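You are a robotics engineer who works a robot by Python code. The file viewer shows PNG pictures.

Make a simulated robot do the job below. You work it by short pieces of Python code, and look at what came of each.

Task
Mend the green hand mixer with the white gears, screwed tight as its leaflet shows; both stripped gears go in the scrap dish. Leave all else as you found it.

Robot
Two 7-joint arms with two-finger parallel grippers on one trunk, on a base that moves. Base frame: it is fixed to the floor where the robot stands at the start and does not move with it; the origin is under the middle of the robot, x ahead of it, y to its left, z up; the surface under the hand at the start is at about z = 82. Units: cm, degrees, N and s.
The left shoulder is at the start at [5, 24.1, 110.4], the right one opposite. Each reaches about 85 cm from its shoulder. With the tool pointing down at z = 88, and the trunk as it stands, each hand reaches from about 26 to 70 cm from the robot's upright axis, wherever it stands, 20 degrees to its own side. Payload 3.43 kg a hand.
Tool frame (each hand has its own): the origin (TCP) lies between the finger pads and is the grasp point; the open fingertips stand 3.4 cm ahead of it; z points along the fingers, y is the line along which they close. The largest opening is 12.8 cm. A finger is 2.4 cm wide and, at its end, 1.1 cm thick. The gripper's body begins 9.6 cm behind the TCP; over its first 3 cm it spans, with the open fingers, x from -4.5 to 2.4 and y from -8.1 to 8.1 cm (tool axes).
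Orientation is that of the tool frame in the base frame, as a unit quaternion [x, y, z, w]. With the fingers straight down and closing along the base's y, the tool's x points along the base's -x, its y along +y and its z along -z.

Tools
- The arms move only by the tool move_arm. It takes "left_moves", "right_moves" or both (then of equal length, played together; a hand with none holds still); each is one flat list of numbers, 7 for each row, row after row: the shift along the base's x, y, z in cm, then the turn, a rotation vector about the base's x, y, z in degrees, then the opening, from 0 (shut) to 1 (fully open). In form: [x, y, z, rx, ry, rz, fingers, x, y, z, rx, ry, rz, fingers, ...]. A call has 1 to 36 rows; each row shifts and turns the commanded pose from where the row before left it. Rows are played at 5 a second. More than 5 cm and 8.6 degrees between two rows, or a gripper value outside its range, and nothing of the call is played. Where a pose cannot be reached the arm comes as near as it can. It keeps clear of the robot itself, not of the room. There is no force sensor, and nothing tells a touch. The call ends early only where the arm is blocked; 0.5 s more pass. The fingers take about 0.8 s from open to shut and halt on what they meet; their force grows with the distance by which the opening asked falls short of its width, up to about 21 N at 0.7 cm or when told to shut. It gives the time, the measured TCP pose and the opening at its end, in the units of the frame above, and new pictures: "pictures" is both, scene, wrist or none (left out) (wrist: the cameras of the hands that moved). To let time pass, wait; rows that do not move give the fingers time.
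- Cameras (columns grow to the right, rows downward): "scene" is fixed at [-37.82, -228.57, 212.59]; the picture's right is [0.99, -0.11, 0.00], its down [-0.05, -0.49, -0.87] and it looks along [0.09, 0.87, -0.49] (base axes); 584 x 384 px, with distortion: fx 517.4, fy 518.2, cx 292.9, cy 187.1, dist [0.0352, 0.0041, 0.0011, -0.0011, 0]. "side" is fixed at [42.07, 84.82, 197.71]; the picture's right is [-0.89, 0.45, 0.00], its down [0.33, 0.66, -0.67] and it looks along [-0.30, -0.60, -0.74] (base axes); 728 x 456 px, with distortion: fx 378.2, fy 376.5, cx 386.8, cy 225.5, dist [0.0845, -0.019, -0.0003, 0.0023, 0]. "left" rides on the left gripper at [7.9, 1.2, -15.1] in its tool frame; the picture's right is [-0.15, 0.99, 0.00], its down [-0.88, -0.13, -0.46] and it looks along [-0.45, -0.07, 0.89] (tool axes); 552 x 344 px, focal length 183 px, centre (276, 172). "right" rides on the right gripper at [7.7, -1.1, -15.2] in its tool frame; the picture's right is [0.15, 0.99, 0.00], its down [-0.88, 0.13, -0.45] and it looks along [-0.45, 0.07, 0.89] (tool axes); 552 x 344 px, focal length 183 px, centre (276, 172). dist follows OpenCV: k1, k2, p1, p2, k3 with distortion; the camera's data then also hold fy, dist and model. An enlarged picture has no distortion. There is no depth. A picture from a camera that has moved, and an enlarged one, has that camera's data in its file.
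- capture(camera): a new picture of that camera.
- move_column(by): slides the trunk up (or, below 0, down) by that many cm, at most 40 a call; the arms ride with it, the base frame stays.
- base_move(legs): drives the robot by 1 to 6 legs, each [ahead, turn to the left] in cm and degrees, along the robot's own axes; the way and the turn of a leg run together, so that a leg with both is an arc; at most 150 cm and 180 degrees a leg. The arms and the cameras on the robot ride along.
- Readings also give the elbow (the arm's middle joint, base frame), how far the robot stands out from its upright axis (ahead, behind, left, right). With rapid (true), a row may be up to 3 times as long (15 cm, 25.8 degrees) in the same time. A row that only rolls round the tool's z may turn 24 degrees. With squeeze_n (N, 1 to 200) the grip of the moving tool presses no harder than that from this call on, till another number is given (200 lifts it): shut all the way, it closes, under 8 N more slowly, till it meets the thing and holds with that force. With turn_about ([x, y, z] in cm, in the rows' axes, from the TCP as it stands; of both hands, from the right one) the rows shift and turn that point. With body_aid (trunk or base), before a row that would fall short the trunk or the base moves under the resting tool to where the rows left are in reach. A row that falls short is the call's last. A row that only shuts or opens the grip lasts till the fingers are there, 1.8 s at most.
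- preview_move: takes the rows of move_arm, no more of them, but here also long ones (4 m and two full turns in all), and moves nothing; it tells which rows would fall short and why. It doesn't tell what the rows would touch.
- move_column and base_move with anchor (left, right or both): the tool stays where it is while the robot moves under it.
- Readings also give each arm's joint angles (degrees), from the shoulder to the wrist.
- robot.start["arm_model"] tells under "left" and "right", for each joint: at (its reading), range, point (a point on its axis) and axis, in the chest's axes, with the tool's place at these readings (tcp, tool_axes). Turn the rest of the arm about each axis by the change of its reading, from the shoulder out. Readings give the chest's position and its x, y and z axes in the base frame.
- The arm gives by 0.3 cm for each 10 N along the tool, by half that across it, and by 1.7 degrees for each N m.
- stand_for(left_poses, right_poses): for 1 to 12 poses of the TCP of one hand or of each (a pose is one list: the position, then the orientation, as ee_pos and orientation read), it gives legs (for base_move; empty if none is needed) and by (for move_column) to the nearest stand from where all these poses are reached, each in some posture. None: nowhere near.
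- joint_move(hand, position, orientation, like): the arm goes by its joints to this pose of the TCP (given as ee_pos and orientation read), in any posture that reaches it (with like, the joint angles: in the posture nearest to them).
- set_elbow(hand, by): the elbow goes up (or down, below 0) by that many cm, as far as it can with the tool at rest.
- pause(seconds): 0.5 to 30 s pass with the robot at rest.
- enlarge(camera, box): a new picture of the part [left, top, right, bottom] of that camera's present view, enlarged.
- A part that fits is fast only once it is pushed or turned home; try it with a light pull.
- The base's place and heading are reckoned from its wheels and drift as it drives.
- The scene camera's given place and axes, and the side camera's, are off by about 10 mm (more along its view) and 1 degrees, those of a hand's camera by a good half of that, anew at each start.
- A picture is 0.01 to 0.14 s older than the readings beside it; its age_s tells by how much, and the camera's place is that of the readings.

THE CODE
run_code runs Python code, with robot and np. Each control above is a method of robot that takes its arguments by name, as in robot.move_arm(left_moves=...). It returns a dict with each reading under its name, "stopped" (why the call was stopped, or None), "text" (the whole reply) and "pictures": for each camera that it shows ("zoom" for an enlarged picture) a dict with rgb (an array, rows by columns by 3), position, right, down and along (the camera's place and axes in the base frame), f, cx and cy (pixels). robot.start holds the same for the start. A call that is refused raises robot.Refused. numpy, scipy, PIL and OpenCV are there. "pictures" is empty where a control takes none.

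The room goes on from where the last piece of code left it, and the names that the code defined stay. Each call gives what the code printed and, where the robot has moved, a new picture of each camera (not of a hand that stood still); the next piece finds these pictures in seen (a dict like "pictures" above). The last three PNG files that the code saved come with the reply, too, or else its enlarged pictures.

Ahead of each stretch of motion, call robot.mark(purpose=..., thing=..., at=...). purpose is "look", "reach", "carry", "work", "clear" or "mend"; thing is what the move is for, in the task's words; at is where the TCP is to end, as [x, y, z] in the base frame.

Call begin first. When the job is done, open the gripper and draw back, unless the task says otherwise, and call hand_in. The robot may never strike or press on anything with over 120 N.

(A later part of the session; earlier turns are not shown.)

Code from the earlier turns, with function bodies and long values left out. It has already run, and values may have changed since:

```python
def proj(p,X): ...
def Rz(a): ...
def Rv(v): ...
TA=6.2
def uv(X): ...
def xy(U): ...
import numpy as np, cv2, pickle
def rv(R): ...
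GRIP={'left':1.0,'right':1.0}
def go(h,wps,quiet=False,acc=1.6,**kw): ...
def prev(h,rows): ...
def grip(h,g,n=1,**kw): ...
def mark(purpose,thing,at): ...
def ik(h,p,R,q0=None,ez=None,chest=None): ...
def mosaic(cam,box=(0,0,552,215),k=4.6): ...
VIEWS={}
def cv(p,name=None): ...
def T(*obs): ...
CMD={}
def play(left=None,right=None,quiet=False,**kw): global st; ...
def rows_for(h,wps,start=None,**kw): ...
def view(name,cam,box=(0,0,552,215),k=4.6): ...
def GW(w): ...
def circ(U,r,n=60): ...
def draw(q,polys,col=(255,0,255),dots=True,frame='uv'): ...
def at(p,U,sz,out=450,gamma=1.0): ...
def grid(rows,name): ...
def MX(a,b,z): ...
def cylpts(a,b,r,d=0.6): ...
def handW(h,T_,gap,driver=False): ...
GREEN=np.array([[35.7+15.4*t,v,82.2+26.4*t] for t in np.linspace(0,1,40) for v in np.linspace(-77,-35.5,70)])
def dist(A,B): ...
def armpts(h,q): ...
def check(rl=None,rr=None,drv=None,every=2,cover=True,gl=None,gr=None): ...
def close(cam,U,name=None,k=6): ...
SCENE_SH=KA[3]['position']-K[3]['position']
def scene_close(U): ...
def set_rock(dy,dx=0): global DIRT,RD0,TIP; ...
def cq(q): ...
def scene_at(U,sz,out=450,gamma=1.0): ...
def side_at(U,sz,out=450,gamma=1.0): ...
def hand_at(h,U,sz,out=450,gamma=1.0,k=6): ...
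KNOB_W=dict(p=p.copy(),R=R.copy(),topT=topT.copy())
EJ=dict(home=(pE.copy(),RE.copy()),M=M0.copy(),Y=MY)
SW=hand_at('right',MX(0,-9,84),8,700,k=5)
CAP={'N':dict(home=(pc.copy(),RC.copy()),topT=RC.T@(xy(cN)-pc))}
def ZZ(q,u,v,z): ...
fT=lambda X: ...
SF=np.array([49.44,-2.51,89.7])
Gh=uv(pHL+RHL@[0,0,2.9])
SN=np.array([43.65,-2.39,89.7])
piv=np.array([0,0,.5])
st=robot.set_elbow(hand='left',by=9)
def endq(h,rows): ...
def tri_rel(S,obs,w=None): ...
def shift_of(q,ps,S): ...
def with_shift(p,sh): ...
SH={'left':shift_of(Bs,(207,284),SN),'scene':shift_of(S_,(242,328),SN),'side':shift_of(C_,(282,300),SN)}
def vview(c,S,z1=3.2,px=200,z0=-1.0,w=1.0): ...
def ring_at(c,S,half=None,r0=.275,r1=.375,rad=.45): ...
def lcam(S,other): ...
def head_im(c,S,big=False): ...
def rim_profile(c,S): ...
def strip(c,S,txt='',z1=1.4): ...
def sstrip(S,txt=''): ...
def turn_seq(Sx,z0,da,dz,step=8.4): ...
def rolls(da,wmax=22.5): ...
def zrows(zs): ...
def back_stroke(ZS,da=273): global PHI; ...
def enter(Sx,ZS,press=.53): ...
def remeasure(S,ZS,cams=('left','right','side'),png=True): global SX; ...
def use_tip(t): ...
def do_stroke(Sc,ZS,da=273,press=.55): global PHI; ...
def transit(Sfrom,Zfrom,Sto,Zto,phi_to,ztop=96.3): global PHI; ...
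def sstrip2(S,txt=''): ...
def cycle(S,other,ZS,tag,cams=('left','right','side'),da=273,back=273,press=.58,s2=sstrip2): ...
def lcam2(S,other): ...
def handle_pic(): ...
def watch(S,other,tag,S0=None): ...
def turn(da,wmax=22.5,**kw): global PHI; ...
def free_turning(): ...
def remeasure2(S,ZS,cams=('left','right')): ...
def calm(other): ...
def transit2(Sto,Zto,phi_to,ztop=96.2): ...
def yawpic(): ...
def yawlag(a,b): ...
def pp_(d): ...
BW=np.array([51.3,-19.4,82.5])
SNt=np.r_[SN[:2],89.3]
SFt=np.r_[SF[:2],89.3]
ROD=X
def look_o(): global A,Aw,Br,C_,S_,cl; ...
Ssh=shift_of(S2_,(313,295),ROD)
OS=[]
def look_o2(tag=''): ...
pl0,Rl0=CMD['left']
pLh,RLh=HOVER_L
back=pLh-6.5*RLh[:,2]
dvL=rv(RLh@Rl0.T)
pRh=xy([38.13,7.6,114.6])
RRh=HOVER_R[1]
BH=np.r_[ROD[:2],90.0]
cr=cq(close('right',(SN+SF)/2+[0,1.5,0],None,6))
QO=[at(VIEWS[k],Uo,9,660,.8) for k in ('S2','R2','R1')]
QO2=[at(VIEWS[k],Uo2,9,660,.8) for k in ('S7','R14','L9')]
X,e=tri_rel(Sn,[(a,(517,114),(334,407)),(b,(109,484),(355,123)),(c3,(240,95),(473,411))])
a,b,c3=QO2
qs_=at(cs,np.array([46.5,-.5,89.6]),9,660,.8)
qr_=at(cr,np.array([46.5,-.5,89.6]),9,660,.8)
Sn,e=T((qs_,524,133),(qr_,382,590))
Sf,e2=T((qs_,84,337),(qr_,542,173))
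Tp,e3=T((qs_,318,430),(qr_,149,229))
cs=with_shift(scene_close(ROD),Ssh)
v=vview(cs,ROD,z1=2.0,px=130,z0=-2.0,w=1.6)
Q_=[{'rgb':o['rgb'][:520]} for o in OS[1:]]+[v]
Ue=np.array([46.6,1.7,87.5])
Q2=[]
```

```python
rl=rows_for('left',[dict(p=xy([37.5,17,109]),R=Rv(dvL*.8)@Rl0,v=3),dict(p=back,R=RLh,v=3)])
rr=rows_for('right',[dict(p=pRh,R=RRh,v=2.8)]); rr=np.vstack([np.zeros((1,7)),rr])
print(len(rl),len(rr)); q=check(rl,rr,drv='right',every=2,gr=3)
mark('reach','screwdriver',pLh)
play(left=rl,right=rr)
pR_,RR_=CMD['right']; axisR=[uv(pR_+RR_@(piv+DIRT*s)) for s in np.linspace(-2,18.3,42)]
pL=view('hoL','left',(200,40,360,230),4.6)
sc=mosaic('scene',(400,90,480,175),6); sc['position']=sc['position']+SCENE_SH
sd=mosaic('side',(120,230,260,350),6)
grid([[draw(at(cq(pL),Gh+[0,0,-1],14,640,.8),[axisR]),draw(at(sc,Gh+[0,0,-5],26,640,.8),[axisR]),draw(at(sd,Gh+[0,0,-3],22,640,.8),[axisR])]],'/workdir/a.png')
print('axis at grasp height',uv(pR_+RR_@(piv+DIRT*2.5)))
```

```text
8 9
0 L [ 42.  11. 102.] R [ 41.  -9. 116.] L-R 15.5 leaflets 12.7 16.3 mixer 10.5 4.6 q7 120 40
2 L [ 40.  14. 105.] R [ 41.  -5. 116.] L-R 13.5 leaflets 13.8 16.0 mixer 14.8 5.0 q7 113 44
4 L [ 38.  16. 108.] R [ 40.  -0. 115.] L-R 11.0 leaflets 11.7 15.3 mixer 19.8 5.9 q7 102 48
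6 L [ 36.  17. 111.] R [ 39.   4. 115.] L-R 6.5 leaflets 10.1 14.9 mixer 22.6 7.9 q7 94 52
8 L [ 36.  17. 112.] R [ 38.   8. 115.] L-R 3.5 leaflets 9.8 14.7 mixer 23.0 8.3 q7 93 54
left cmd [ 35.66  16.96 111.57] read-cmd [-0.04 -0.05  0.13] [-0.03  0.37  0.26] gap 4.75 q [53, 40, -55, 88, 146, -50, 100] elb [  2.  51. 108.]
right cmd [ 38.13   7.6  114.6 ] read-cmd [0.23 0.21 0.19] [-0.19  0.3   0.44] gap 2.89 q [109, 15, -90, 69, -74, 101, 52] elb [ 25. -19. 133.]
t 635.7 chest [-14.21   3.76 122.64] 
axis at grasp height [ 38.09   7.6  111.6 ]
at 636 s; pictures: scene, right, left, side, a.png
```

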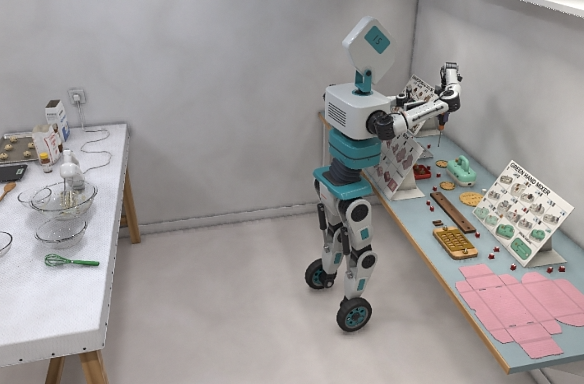

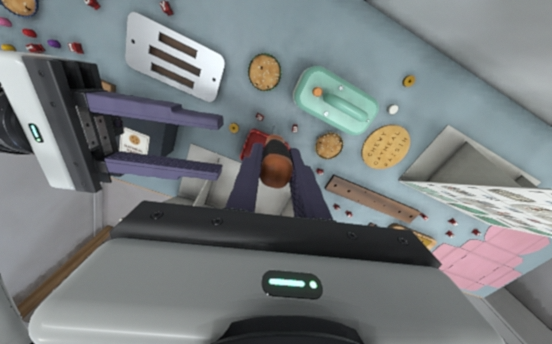

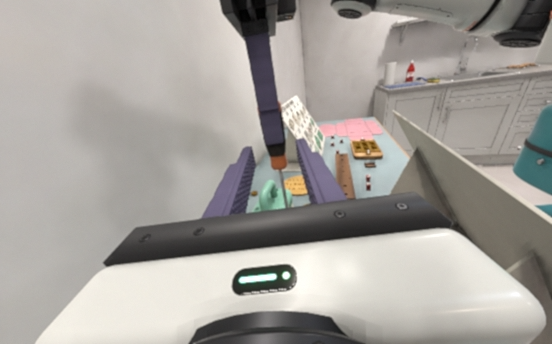

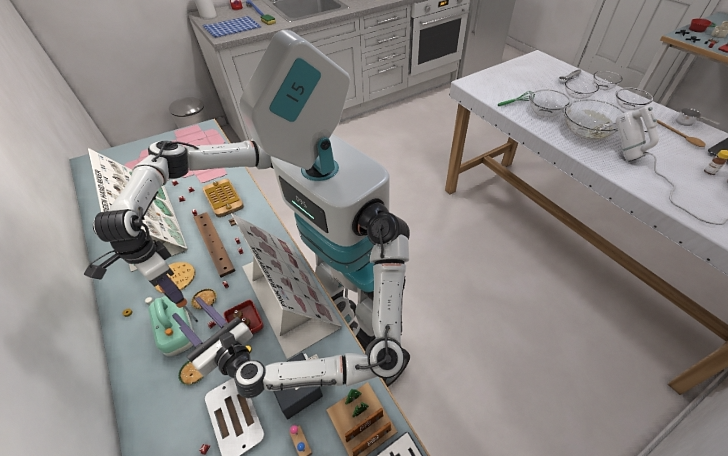

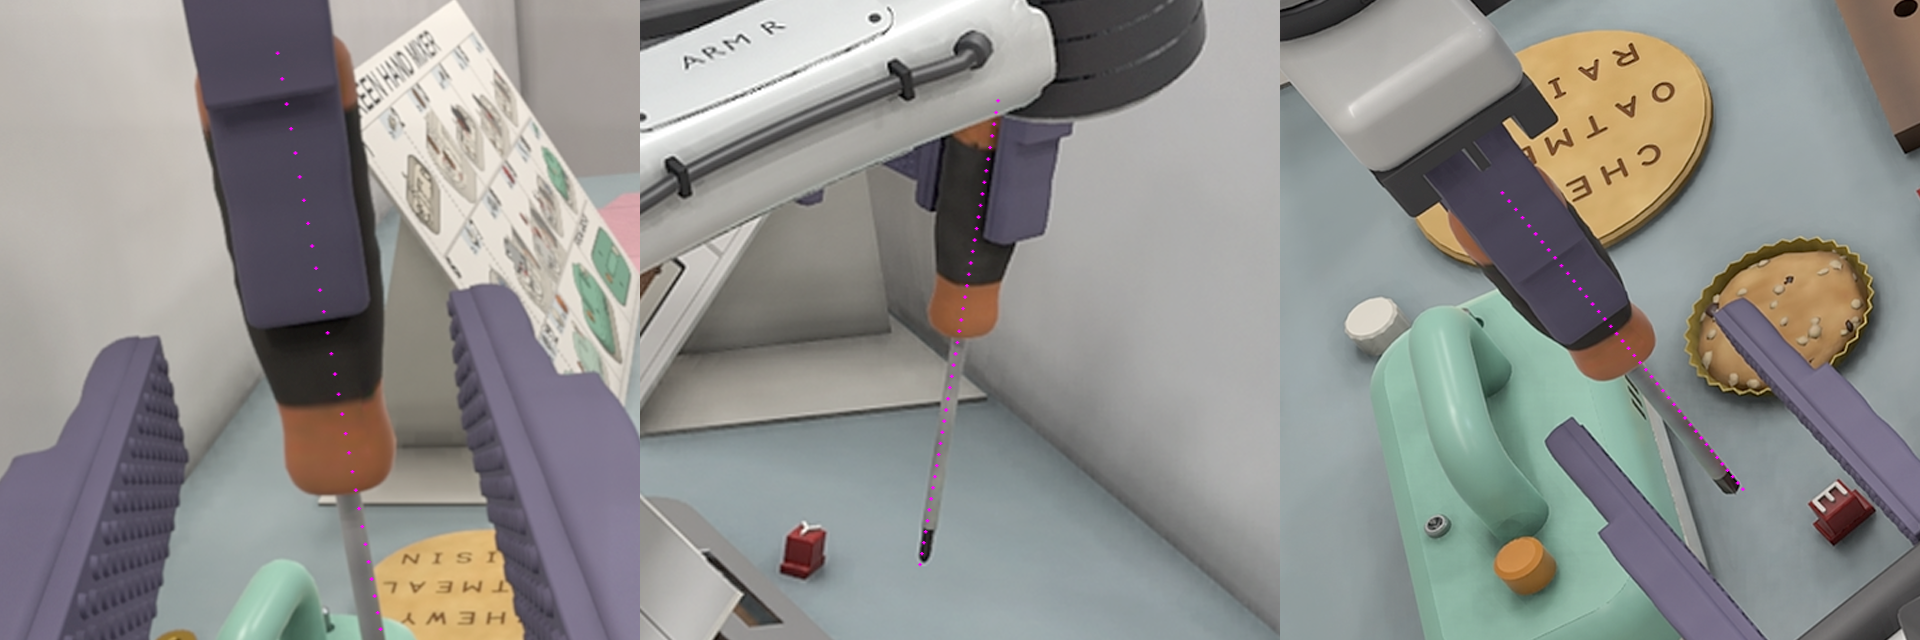

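```python
pg=xy([37.5,10.8,111.65])
mark('reach','screwdriver',pg)
rl=rows_for('left',[dict(p=pg-3.2*RLh[:,2],v=2.2),dict(p=pg,v=1.3)])
play(left=np.vstack([rl,np.r_[np.zeros(6),0]]))
pL=view('hoL','left',(200,40,360,230),4.6); pRr=view('hoR','right',(180,80,380,230),4.6)
pL_,RL_=CMD['left']; axisL=[uv(pL_+RL_@[x,0,3.1]) for x in np.linspace(-15.6,4.9,42)]
grid([[draw(at(cq(pL),Gh+[0,0,0],14,640,.8),[axisL]),draw(at(cq(pRr),Gh,12,640,.8),[axisL])]],'/workdir/a.png')
```

```text
left cmd [ 37.5   10.8  111.65] read-cmd [-0.03  0.06 -0.06] [-0.06  0.08  0.21] gap 3.21 q [54, 30, -54, 86, 137, -45, 105] elb [  5.  47. 107.]
t 638.0 chest [-14.23   3.71 122.44]
at 638 s; pictures: scene, left, side, a.png
```

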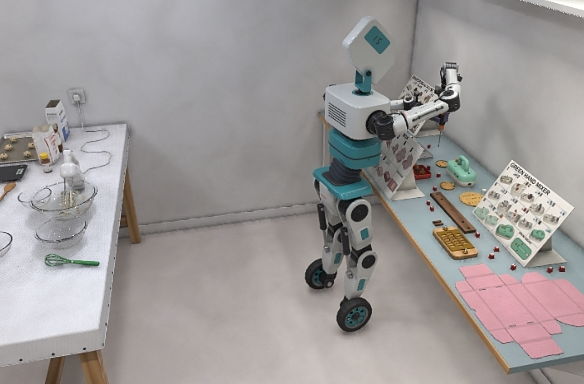

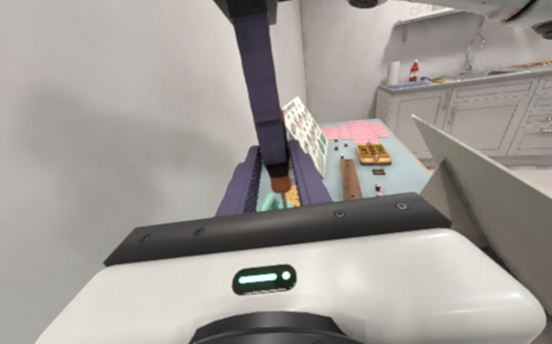

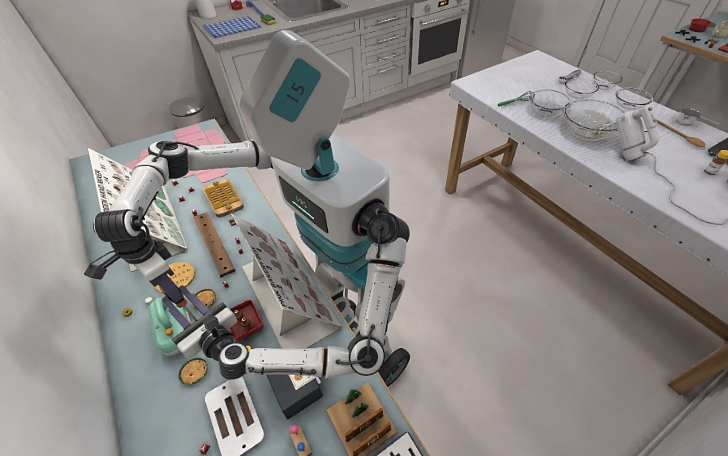

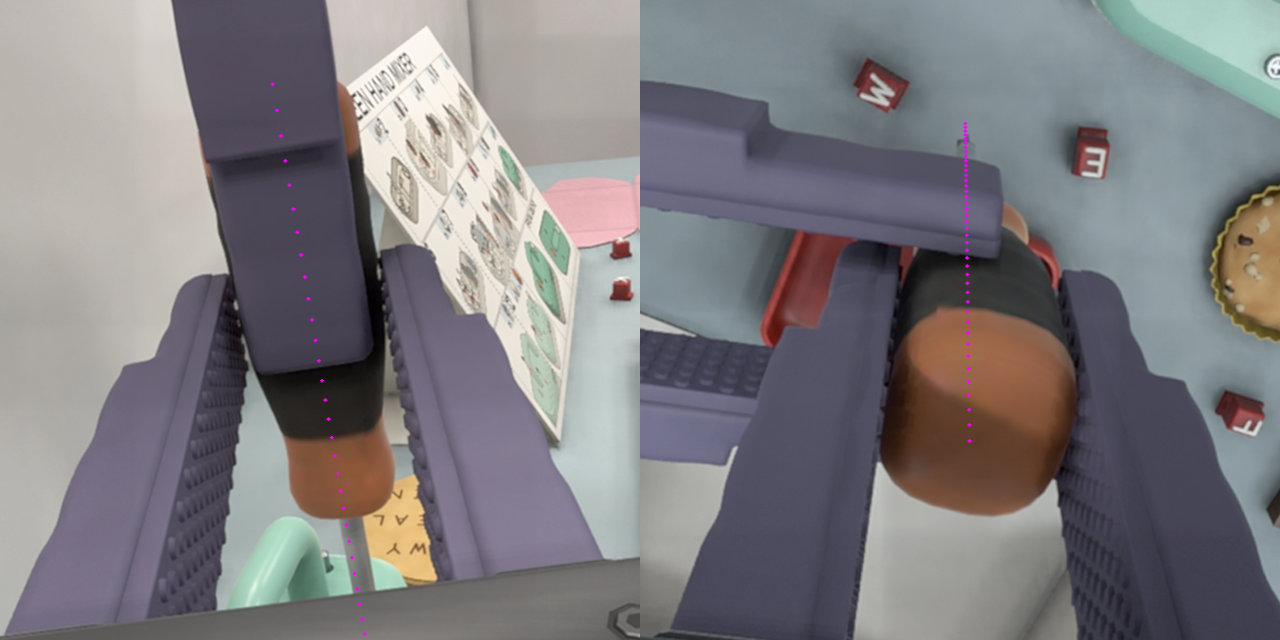

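```python
SHF=MX(0.1,-9.1,89.9)
K=[hand_at('right',SHF,4,480,.8),side_at(SHF,4,480,.8),scene_at(SHF,4,480,.8),hand_at('left',SHF,4,480,.8)]
KW=[hand_at('right',BW,5,480,.8),side_at(BW,5,480,.8),scene_at(BW,5,480,.8)]
Uo=np.array([49.9,-12.2,89.8]); KO=[at(VIEWS[k],Uo,6,480,.8) for k in ('S2','R2','R1')]
grid([K,KW,KO],'/workdir/a.png')
```

```text
at 638 s; pictures: a.png
```

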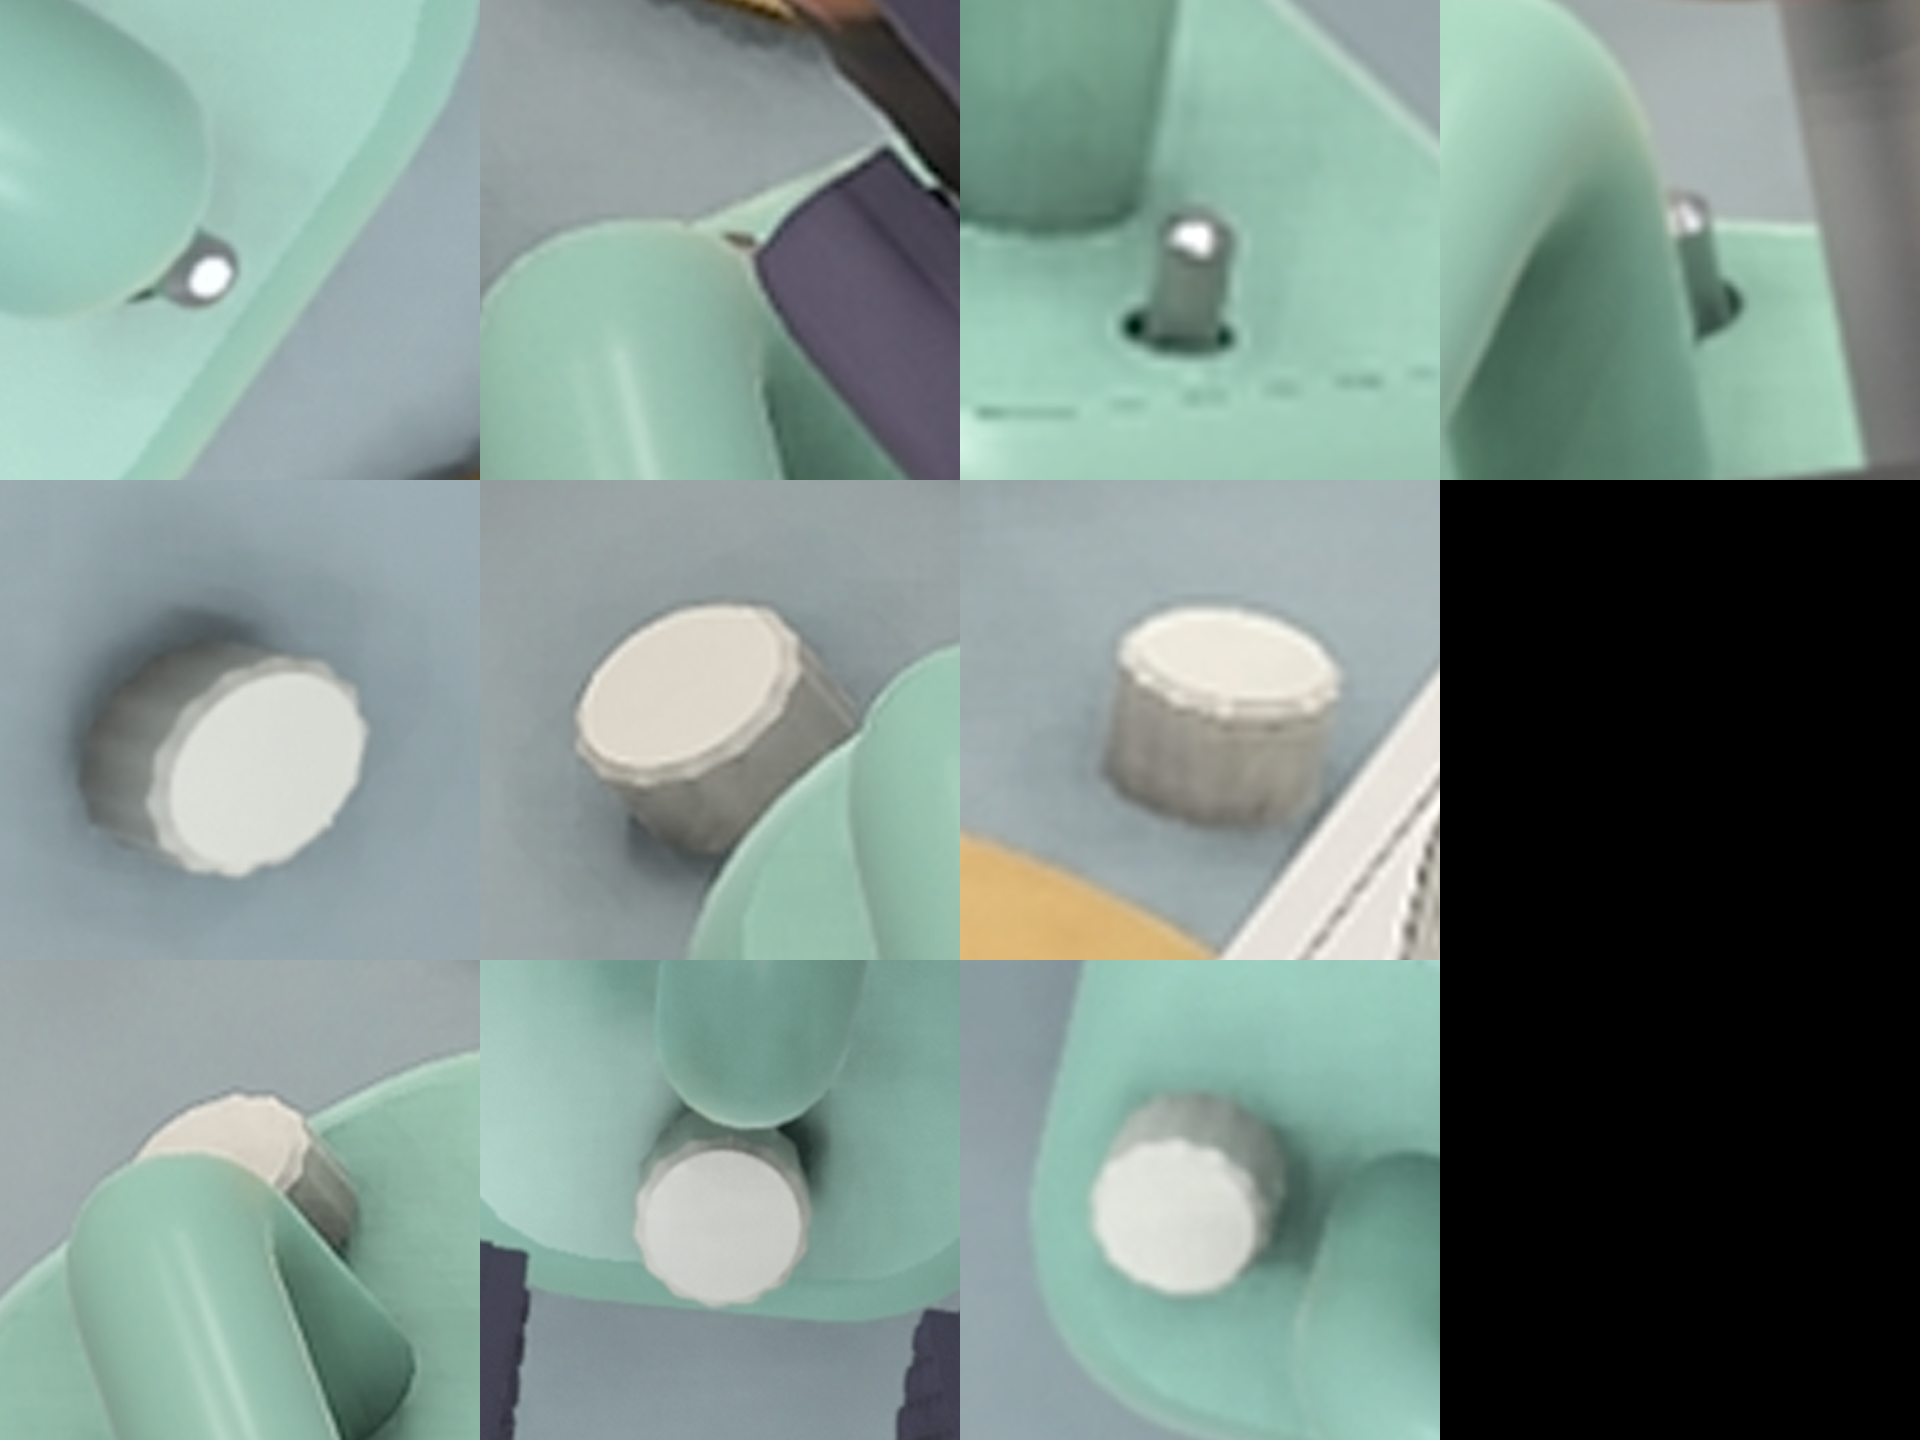

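```python
S0n=np.array([46.6,-3.47,89.25])
X,e=T((with_shift(KO[1],shift_of(QO[1],(109,484),S0n)),242,261),(with_shift(KO[2],shift_of(QO[2],(240,95),S0n)),215,260)); print('knob as found',X,e,'over rings',X[2]-89.24)
cr=cq(close('right',(SN+SF)/2,None,6)); rn,_=ring_at(cr,SNt); rf,_=ring_at(cr,SFt); rsh=-(Rz(TA)@np.r_[(rn+rf)/2,0]); print(rn,rf)
cs=scene_close(SNt); 
X,e=T((with_shift(K[0],rsh),209,277),(with_shift(K[2],SH['scene']),234,238)); print('shaft top',X,e); SHF=X
X,e=T((with_shift(KW[0],rsh),266,290),(with_shift(KW[1],SH['side']),206,205),(with_shift(KW[2],SH['scene']),269,176)); print('knob top',X,e)
KT=np.r_[X[:2],83.2]
RW=KNOB_W['park'][1]; topW=np.array([-.1,0,2.88]); pW=xy(KT)-RW@topW; print(uv(pW))
pr0,Rr0=CMD['right']; gO=GW(4.3); GRIP['right']=gO
rr=rows_for('right',[dict(p=pr0+[0,0,8.2],v=2.6,b=1.2),dict(p=xy([41,-5,120.5]),R=Rv(rv(RW@Rr0.T)*.2)@Rr0,g=GW(3.4)),dict(p=xy([46.5,-20.5,100]),R=RW),dict(p=pW-3.6*RW[:,2],v=2.8)])
GRIP['right']=0.0
rr=np.vstack([np.r_[np.zeros(6),gO],np.r_[np.zeros(6),gO],rr]); print(len(rr)); q=check(None,rr,every=2,gl=3.2); prev('right',rr)
p_,R_=CMD['right']; pL_,RL_=CMD['left']; DRV=cylpts(uv(pL_+RL_@[5,0,3.1]),uv(pL_+RL_@[-5.5,0,3.1]),1.65,.3)
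for i,r in enumerate(rr[:10]):
    p_=p_+r[:3]; R_=Rv(r[3:6])@R_; print(i,dist(DRV,handW('right',(p_,R_),r[6]*12.8)),end='; ')
```

```text
knob as found [ 49.94 -12.32  90.36] [0.039, 0.039] over rings 1.1221329581181294
[-0.24 -0.07] [-0.25 -0.13]
shaft top [ 46.27 -11.51  89.89] [0.035, 0.035]
knob top [ 51.26 -19.43  83.29] [0.093, 0.042, 0.133]
[ 49.94 -20.3   85.61]
20
0 L [ 37.  11. 112.] R [ 38.   8. 115.] L-R 0.2 leaflets 9.9 15.0 mixer 19.0 18.5 q7 105 53
2 L [ 37.  11. 112.] R [ 38.   8. 116.] L-R 0.2 leaflets 9.9 15.2 mixer 19.0 19.7 q7 105 52
4 L [ 37.  11. 112.] R [ 38.   8. 121.] L-R 4.6 leaflets 9.9 16.3 mixer 19.0 24.4 q7 105 49
6 L [ 37.  11. 112.] R [ 39.   3. 122.] L-R 5.9 leaflets 9.9 16.6 mixer 19.0 24.4 q7 105 46
8 L [ 37.  11. 112.] R [ 41.  -5. 120.] L-R 10.5 leaflets 9.9 17.0 mixer 19.0 22.0 q7 105 40
10 L [ 37.  11. 112.] R [ 43. -10. 114.] L-R 14.6 leaflets 9.9 17.2 mixer 19.0 15.9 q7 105 34
12 L [ 37.  11. 112.] R [ 45. -15. 107.] L-R 18.0 leaflets 9.9 15.7 mixer 19.0 10.0 q7 105 24
14 L [ 37.  11. 112.] R [ 46. -20. 101.] L-R 23.2 leaflets 9.9 8.5 mixer 19.0 7.8 q7 105 11
16 L [ 37.  11. 112.] R [ 47. -21.  95.] L-R 25.5 leaflets 9.9 5.5 mixer 19.0 4.9 q7 105 8
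18 L [ 37.  11. 112.] R [ 48. -21.  90.] L-R 27.0 leaflets 9.9 3.9 mixer 19.0 3.4 q7 105 6
19 L [ 37.  11. 112.] R [ 48. -21.  89.] L-R 27.3 leaflets 9.9 3.5 mixer 19.0 3.5 q7 105 6
every row is in reach
0 0.4; 1 0.4; 2 0.4; 3 0.4; 4 0.9; 5 2.4; 6 1.9; 7 5.0; 8 8.5; 9 10.7;
at 638 s; pictures: scene, side, 3328_zoom.png, 3330_zoom.png
```

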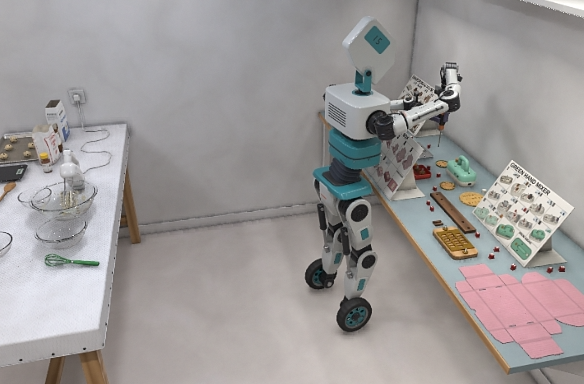

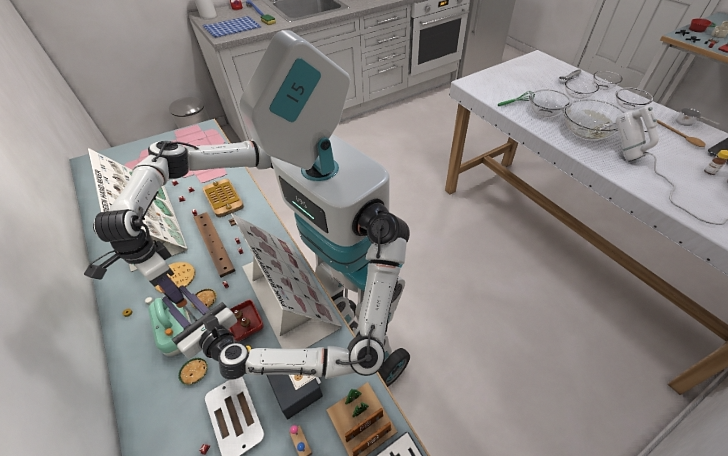

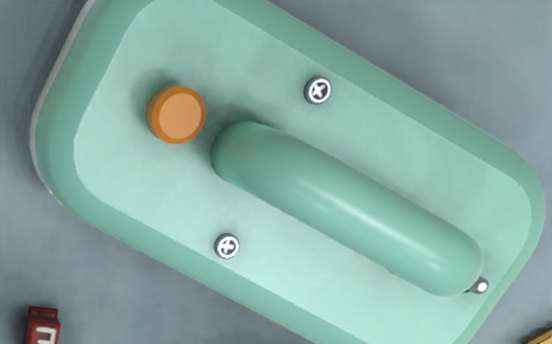

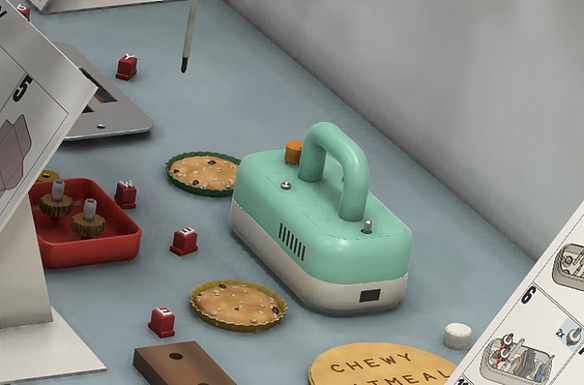

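```python
GRIP['right']=gO
rr=rows_for('right',[dict(p=pr0+[0,0,8.8],v=2.6,b=1.0),dict(p=xy([40,-2,122.3]),R=Rv(rv(RW@Rr0.T)*.15)@Rr0,g=GW(3.4),b=2),dict(p=xy([46.5,-20,100]),R=RW),dict(p=pW-3.6*RW[:,2],v=2.8)])
GRIP['right']=0.0
rr=np.vstack([np.r_[np.zeros(6),gO],np.r_[np.zeros(6),gO],rr])
q_,el=endq('right',rr); q_,e,el,d_=ik('right',pW,RW,q_); print('at grasp: hand',dist(GREEN,handW('right',(pW,RW),3.4)),'arm',dist(GREEN,armpts('right',q_)))
mark('reach','white knob',pW)
play(right=rr)
BW=np.r_[KT[:2],82.6]
A=hand_at('right',BW,5,620,.8); S_=scene_at(BW+[0,0,1],7,620,.8); C_=side_at(BW+[0,0,1],7,620,.8)
grid([[A,S_,C_]],'/workdir/a.png')
```

```text
at grasp: hand 4.5 arm 7.9
right cmd [ 48.21 -21.46  88.55] read-cmd [0.2  0.08 0.16] [-0.25 -0.2   0.27] gap 3.41 q [79, 69, -104, 93, -100, 31, 6] elb [ 14. -44. 120.]
t 643.9 chest [-14.13   3.67 123.28]
at 644 s; pictures: scene, right, left, side, a.png
```

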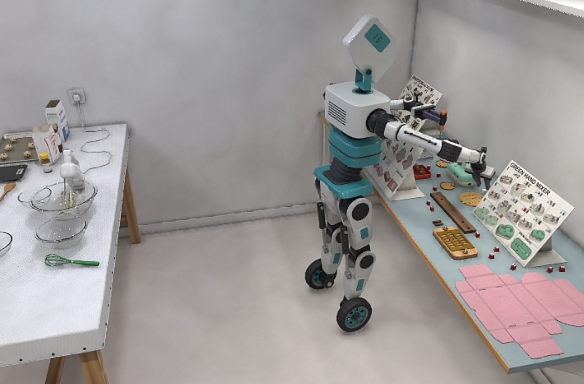

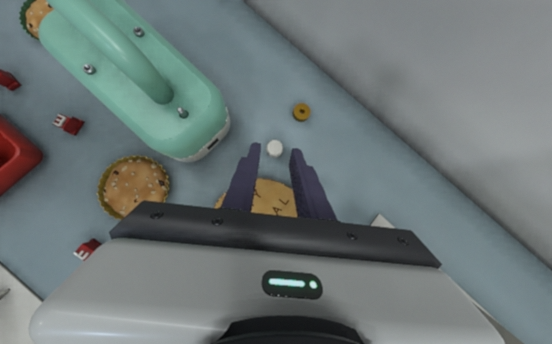

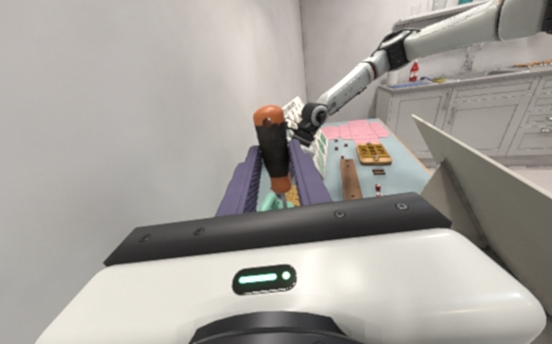

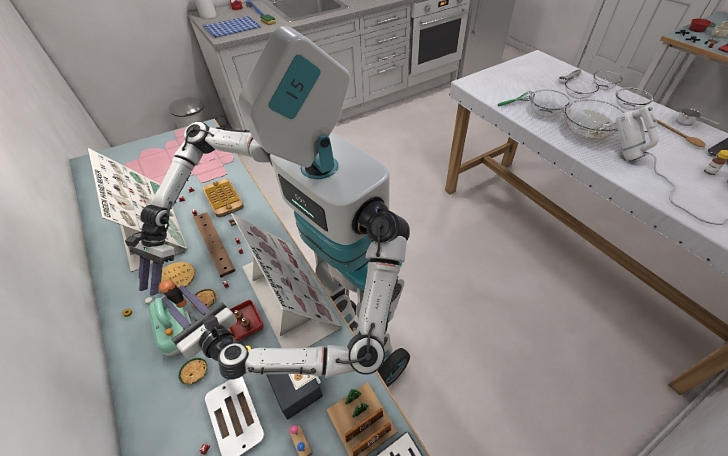

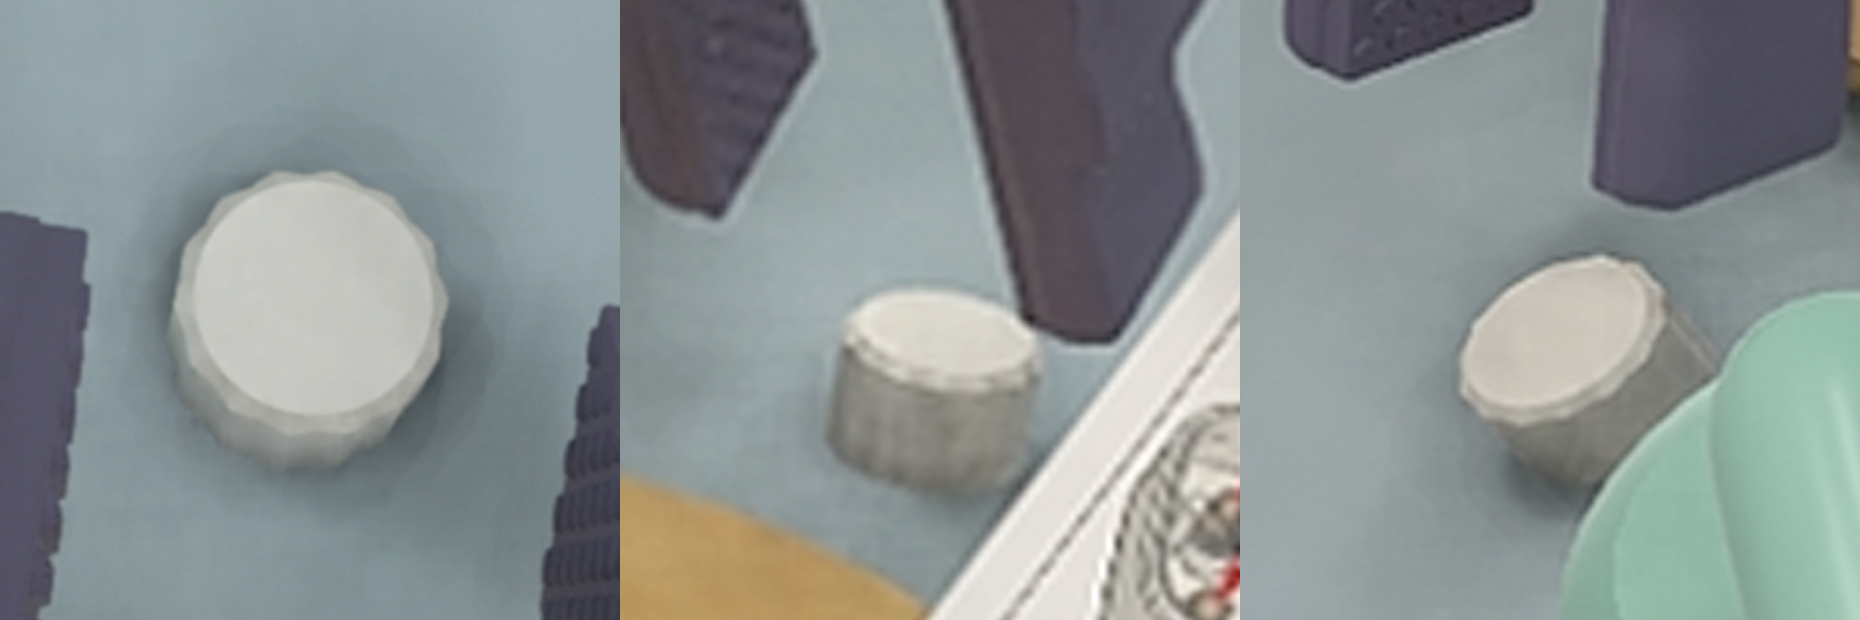

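```python
KT=ZZ(A,314,297,83.2-.1); print(KT)
cw=cq(mosaic('right',(70,20,215,135),6)|{'cmd':CMD['right']}); rn,m1=ring_at(cw,SNt); rf,m2=ring_at(cw,SFt); print(rn,rf,m1,m2)
SHPIC=at(with_shift(cw,-(Rz(TA)@np.r_[(rn+rf)/2,0])),SHF-[0,0,.5],3.5,620,.8)
pW=xy(np.r_[KT[:2],83.22])-RW@topW; print(uv(pW))
go('right',[dict(p=pW-1.2*RW[:,2],v=1.6),dict(p=pW,v=.6)])
A=hand_at('right',BW,4.4,620,.8); C_=side_at(BW+[0,0,.5],5,620,.8)
pT_,RT_=CMD['right']; g=st['right_finger_gap']/2
grid([[draw(A,[circ(uv(pT_+RT_@topW),.93)]+[[uv(pT_+RT_@[x,s*g,3.5]) for x in np.linspace(-1.2,1.2,20)] for s in (-1,1)]),C_,SHPIC]],'/workdir/a.png')
```

```text
[ 51.23 -19.43  83.1 ]
[ 0.06 -0.12] [ 0.02 -0.19] 1.9465158161004754 1.482602076253834
[ 49.91 -20.31  85.63]
right cmd [ 49.91 -20.31  85.63] read-cmd [0.11 0.13 0.22] [-0.27 -0.09  0.28] gap 3.41 q [75, 64, -104, 86, -99, 28, 5] elb [ 16. -42. 119.]
t 645.7 chest [-14.12   3.67 123.28]
at 646 s; pictures: scene, right, left, side, a.png
```

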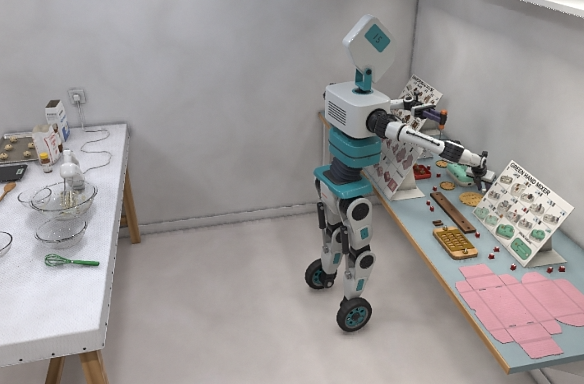

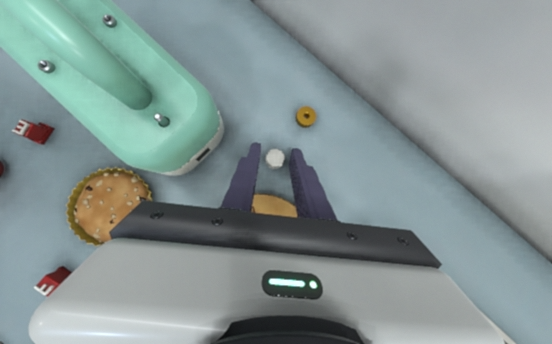

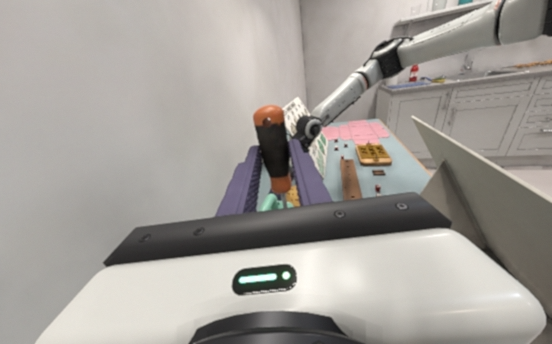

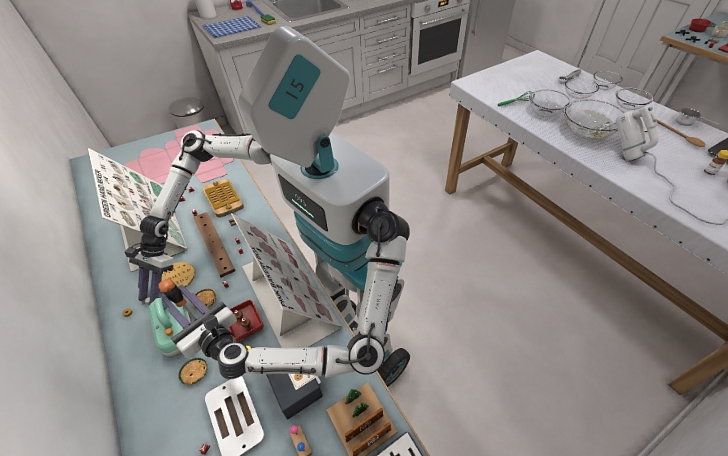

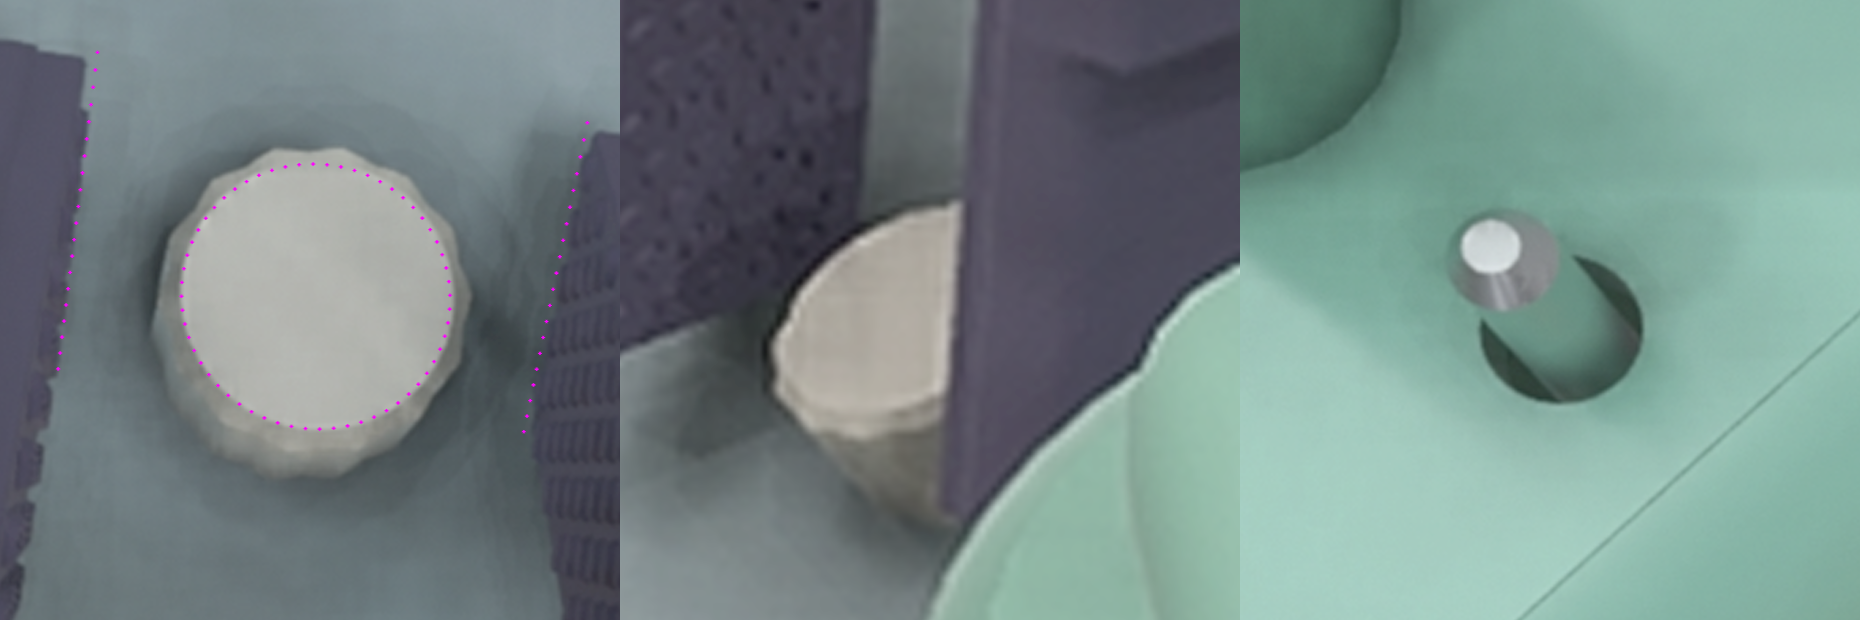

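```python
grip('right',0)
A=hand_at('right',BW,4.4,620,.8); C_=side_at(BW+[0,0,.5],5,620,.8)
grid([[draw(A,[circ(uv(pT_+RT_@topW),.93)]),C_]],'/workdir/a.png')
X,e=T((SHPIC,251,246),(with_shift(K[0],rsh),209,277),(with_shift(K[2],SH['scene']),234,238)); print('shaft top',X,e, ZZ(SHPIC,251,246,89.89),'hole',ZZ(SHPIC,321,328,88.85))
```

```text
right cmd [ 49.91 -20.31  85.63] read-cmd [0.11 0.13 0.21] [-0.27 -0.09  0.28] gap 2.1 q [75, 64, -104, 86, -99, 28, 5] elb [ 16. -42. 119.]
t 646.5 chest [-14.13   3.67 123.28] 
shaft top [ 46.27 -11.45  89.94] [0.077, 0.041, 0.081] [ 46.28 -11.32  89.89] hole [ 46.27 -11.3   88.85]
at 647 s; pictures: scene, right, left, side, a.png
```

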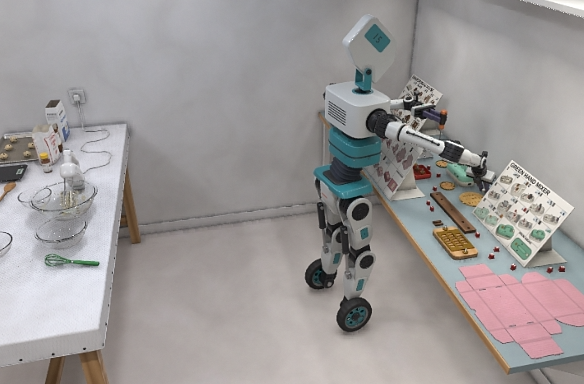

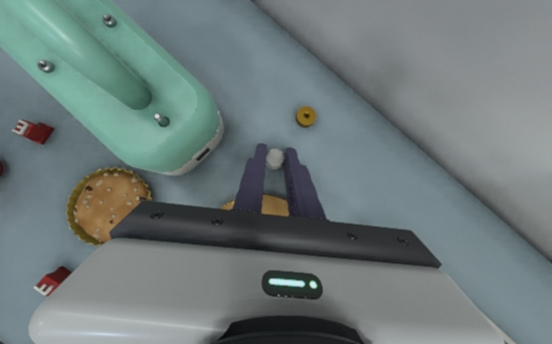

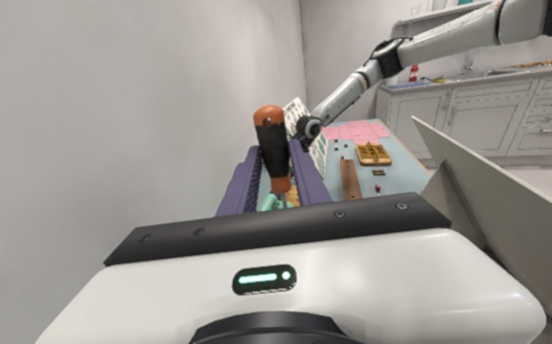

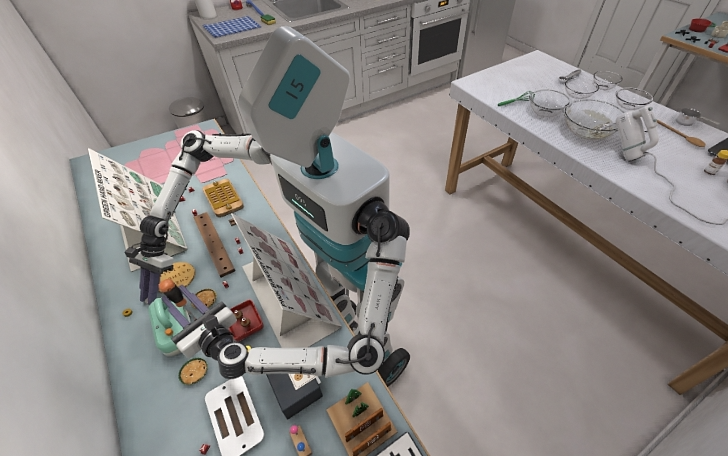

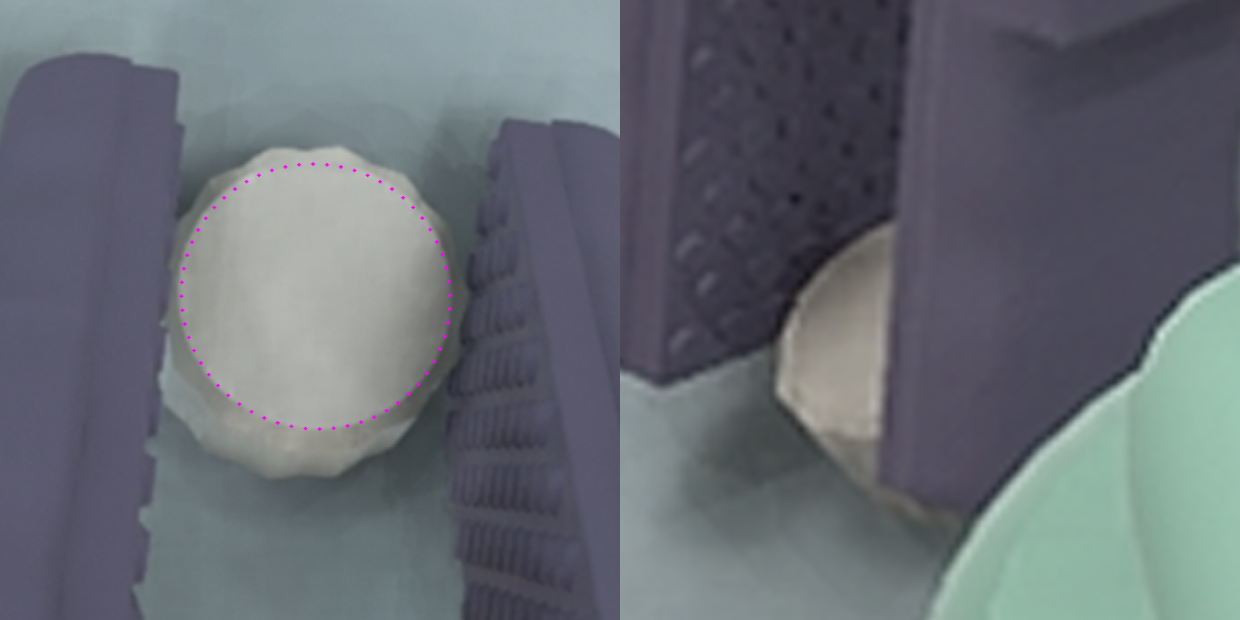

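```python
pT_,RT_=CMD['right']; top=ZZ(A,315,296,83.2-.2); topW=RT_.T@(xy(top)-pT_); print(topW)
RW2=KNOB_W['R']; SHF=np.array([46.27,-11.42,89.92]); dvR=rv(RW2@RT_.T); print(dvR)
ph=xy(SHF+[0,-1.75,1.5+.55])-RW2@topW
rr=rows_for('right',[dict(p=pT_+[0,0,4],R=Rv(dvR*.05)@RT_,b=1.5,v=3),dict(p=xy([48.3,-18.6,95]),R=Rv(dvR*.55)@RT_,b=2),dict(p=ph+[0,0,.6]+Rz(TA)@[.2,-1,0],R=RW2,b=.6),dict(p=ph,v=1)])
q=check(None,rr,every=1,gl=3.2,gr=2.1); prev('right',rr)
p_,R_=CMD['right']
for i,r in enumerate(rr):
    p_=p_+r[:3]; R_=Rv(r[3:6])@R_; print(i,'foot',(uv(p_+R_@topW)-[0,0,1.5]).round(1),end=' ')
```

```text
[-0.19  0.01  3.09]
[-0. -0. 60.]
0 L [ 37.  11. 112.] R [ 50. -20.  87.] L-R 27.0 leaflets 9.8 4.3 mixer 19.0 2.8 q7 104 3
1 L [ 37.  11. 112.] R [ 50. -20.  89.] L-R 26.5 leaflets 9.8 4.1 mixer 19.0 2.7 q7 104 -3
2 L [ 37.  11. 112.] R [ 50. -20.  91.] L-R 26.0 leaflets 9.8 4.0 mixer 19.0 2.2 q7 104 -18
3 L [ 37.  11. 112.] R [ 49. -19.  92.] L-R 25.6 leaflets 9.8 4.2 mixer 19.0 2.2 q7 104 -32
4 L [ 37.  11. 112.] R [ 49. -19.  94.] L-R 25.3 leaflets 9.8 4.7 mixer 19.0 3.0 q7 104 -43
5 L [ 37.  11. 112.] R [ 48. -18.  95.] L-R 25.0 leaflets 9.8 5.2 mixer 19.0 3.7 q7 104 -53
6 L [ 37.  11. 112.] R [ 48. -18.  95.] L-R 24.5 leaflets 9.8 4.7 mixer 19.0 3.5 q7 104 -62
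7 L [ 37.  11. 112.] R [ 47. -17.  95.] L-R 23.9 leaflets 9.8 4.4 mixer 19.0 3.2 q7 104 -70
8 L [ 37.  11. 112.] R [ 47. -16.  95.] L-R 23.4 leaflets 9.8 4.3 mixer 19.0 3.0 q7 104 -77
9 L [ 37.  11. 112.] R [ 47. -16.  95.] L-R 22.9 leaflets 9.8 4.5 mixer 19.0 2.7 q7 104 -80
10 L [ 37.  11. 112.] R [ 46. -15.  95.] L-R 22.2 leaflets 9.8 4.9 mixer 19.0 2.1 q7 104 -79
every row is in reach
0 foot [ 51.3 -19.4  82.7] 1 foot [ 51.2 -19.3  85.2] 2 foot [ 50.7 -18.8  86.8] 3 foot [ 50.1 -18.2  88.2] 4 foot [ 49.5 -17.6  89.6] 5 foot [ 48.9 -17.   90.8] 6 foot [ 48.2 -16.1  90.9] 7 foot [ 47.4 -15.3  91. ] 8 foot [ 46.8 -14.5  91. ] 9 foot [ 46.4 -13.9  90.9] 10 foot [ 46.3 -13.2  90.5]
at 647 s; pictures: scene, side
```

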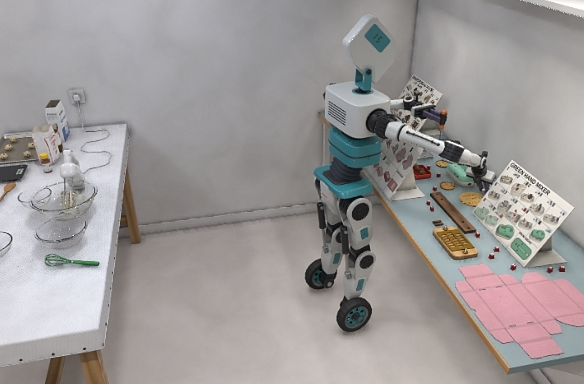

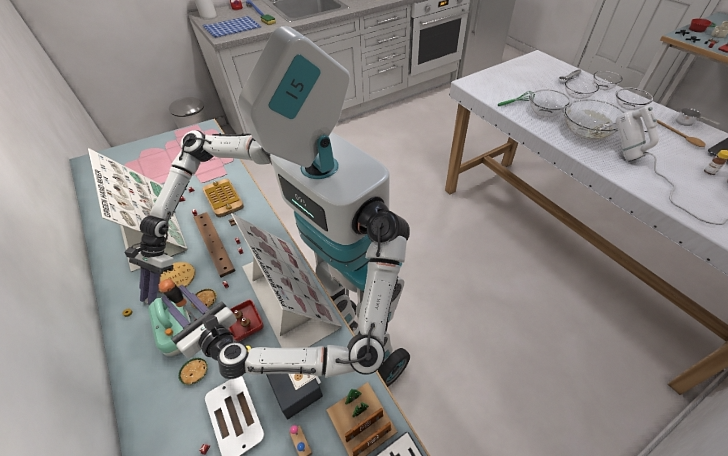

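```python
mark('carry','white knob',xy(np.r_[SHF[:2],90.4])-RW2@topW)
play(right=rr)
def look_w():
    global Aw,S_,Lw,cw
    cw=cq(mosaic('right',(225,75,335,185),6)|{'cmd':CMD['right']})
    Aw=at(cw,np.r_[SHF[:2]+[0,.3],90.2],7.5,760,.8); S_=scene_at(SHF+[0,0,.5],6,560,.8); Lw=hand_at('left',SHF+[0,0,.5],6,560,.8)
    grid([[Aw,S_,Lw]],'/workdir/a.png')
    ln,m1=ring_at(cw,SNt); lf,m2=ring_at(cw,SFt); print('rings',ln.round(2),round(m1,2),lf.round(2),round(m2,2)); return ln,lf
wn0,wf0=look_w()
```

```text
right cmd [ 46.37 -14.8   94.6 ] read-cmd [-0.03  0.02 -0.03] [-0.52 -0.21  0.45] gap 2.1 q [79, 55, -90, 67, -58, 70, -80] elb [ 20. -39. 119.]
t 649.1 chest [-14.13   3.67 123.28] 
rings [-0.01  0.27] 2.62 [0.   0.19] 2.45
at 649 s; pictures: scene, right, side, a.png
```

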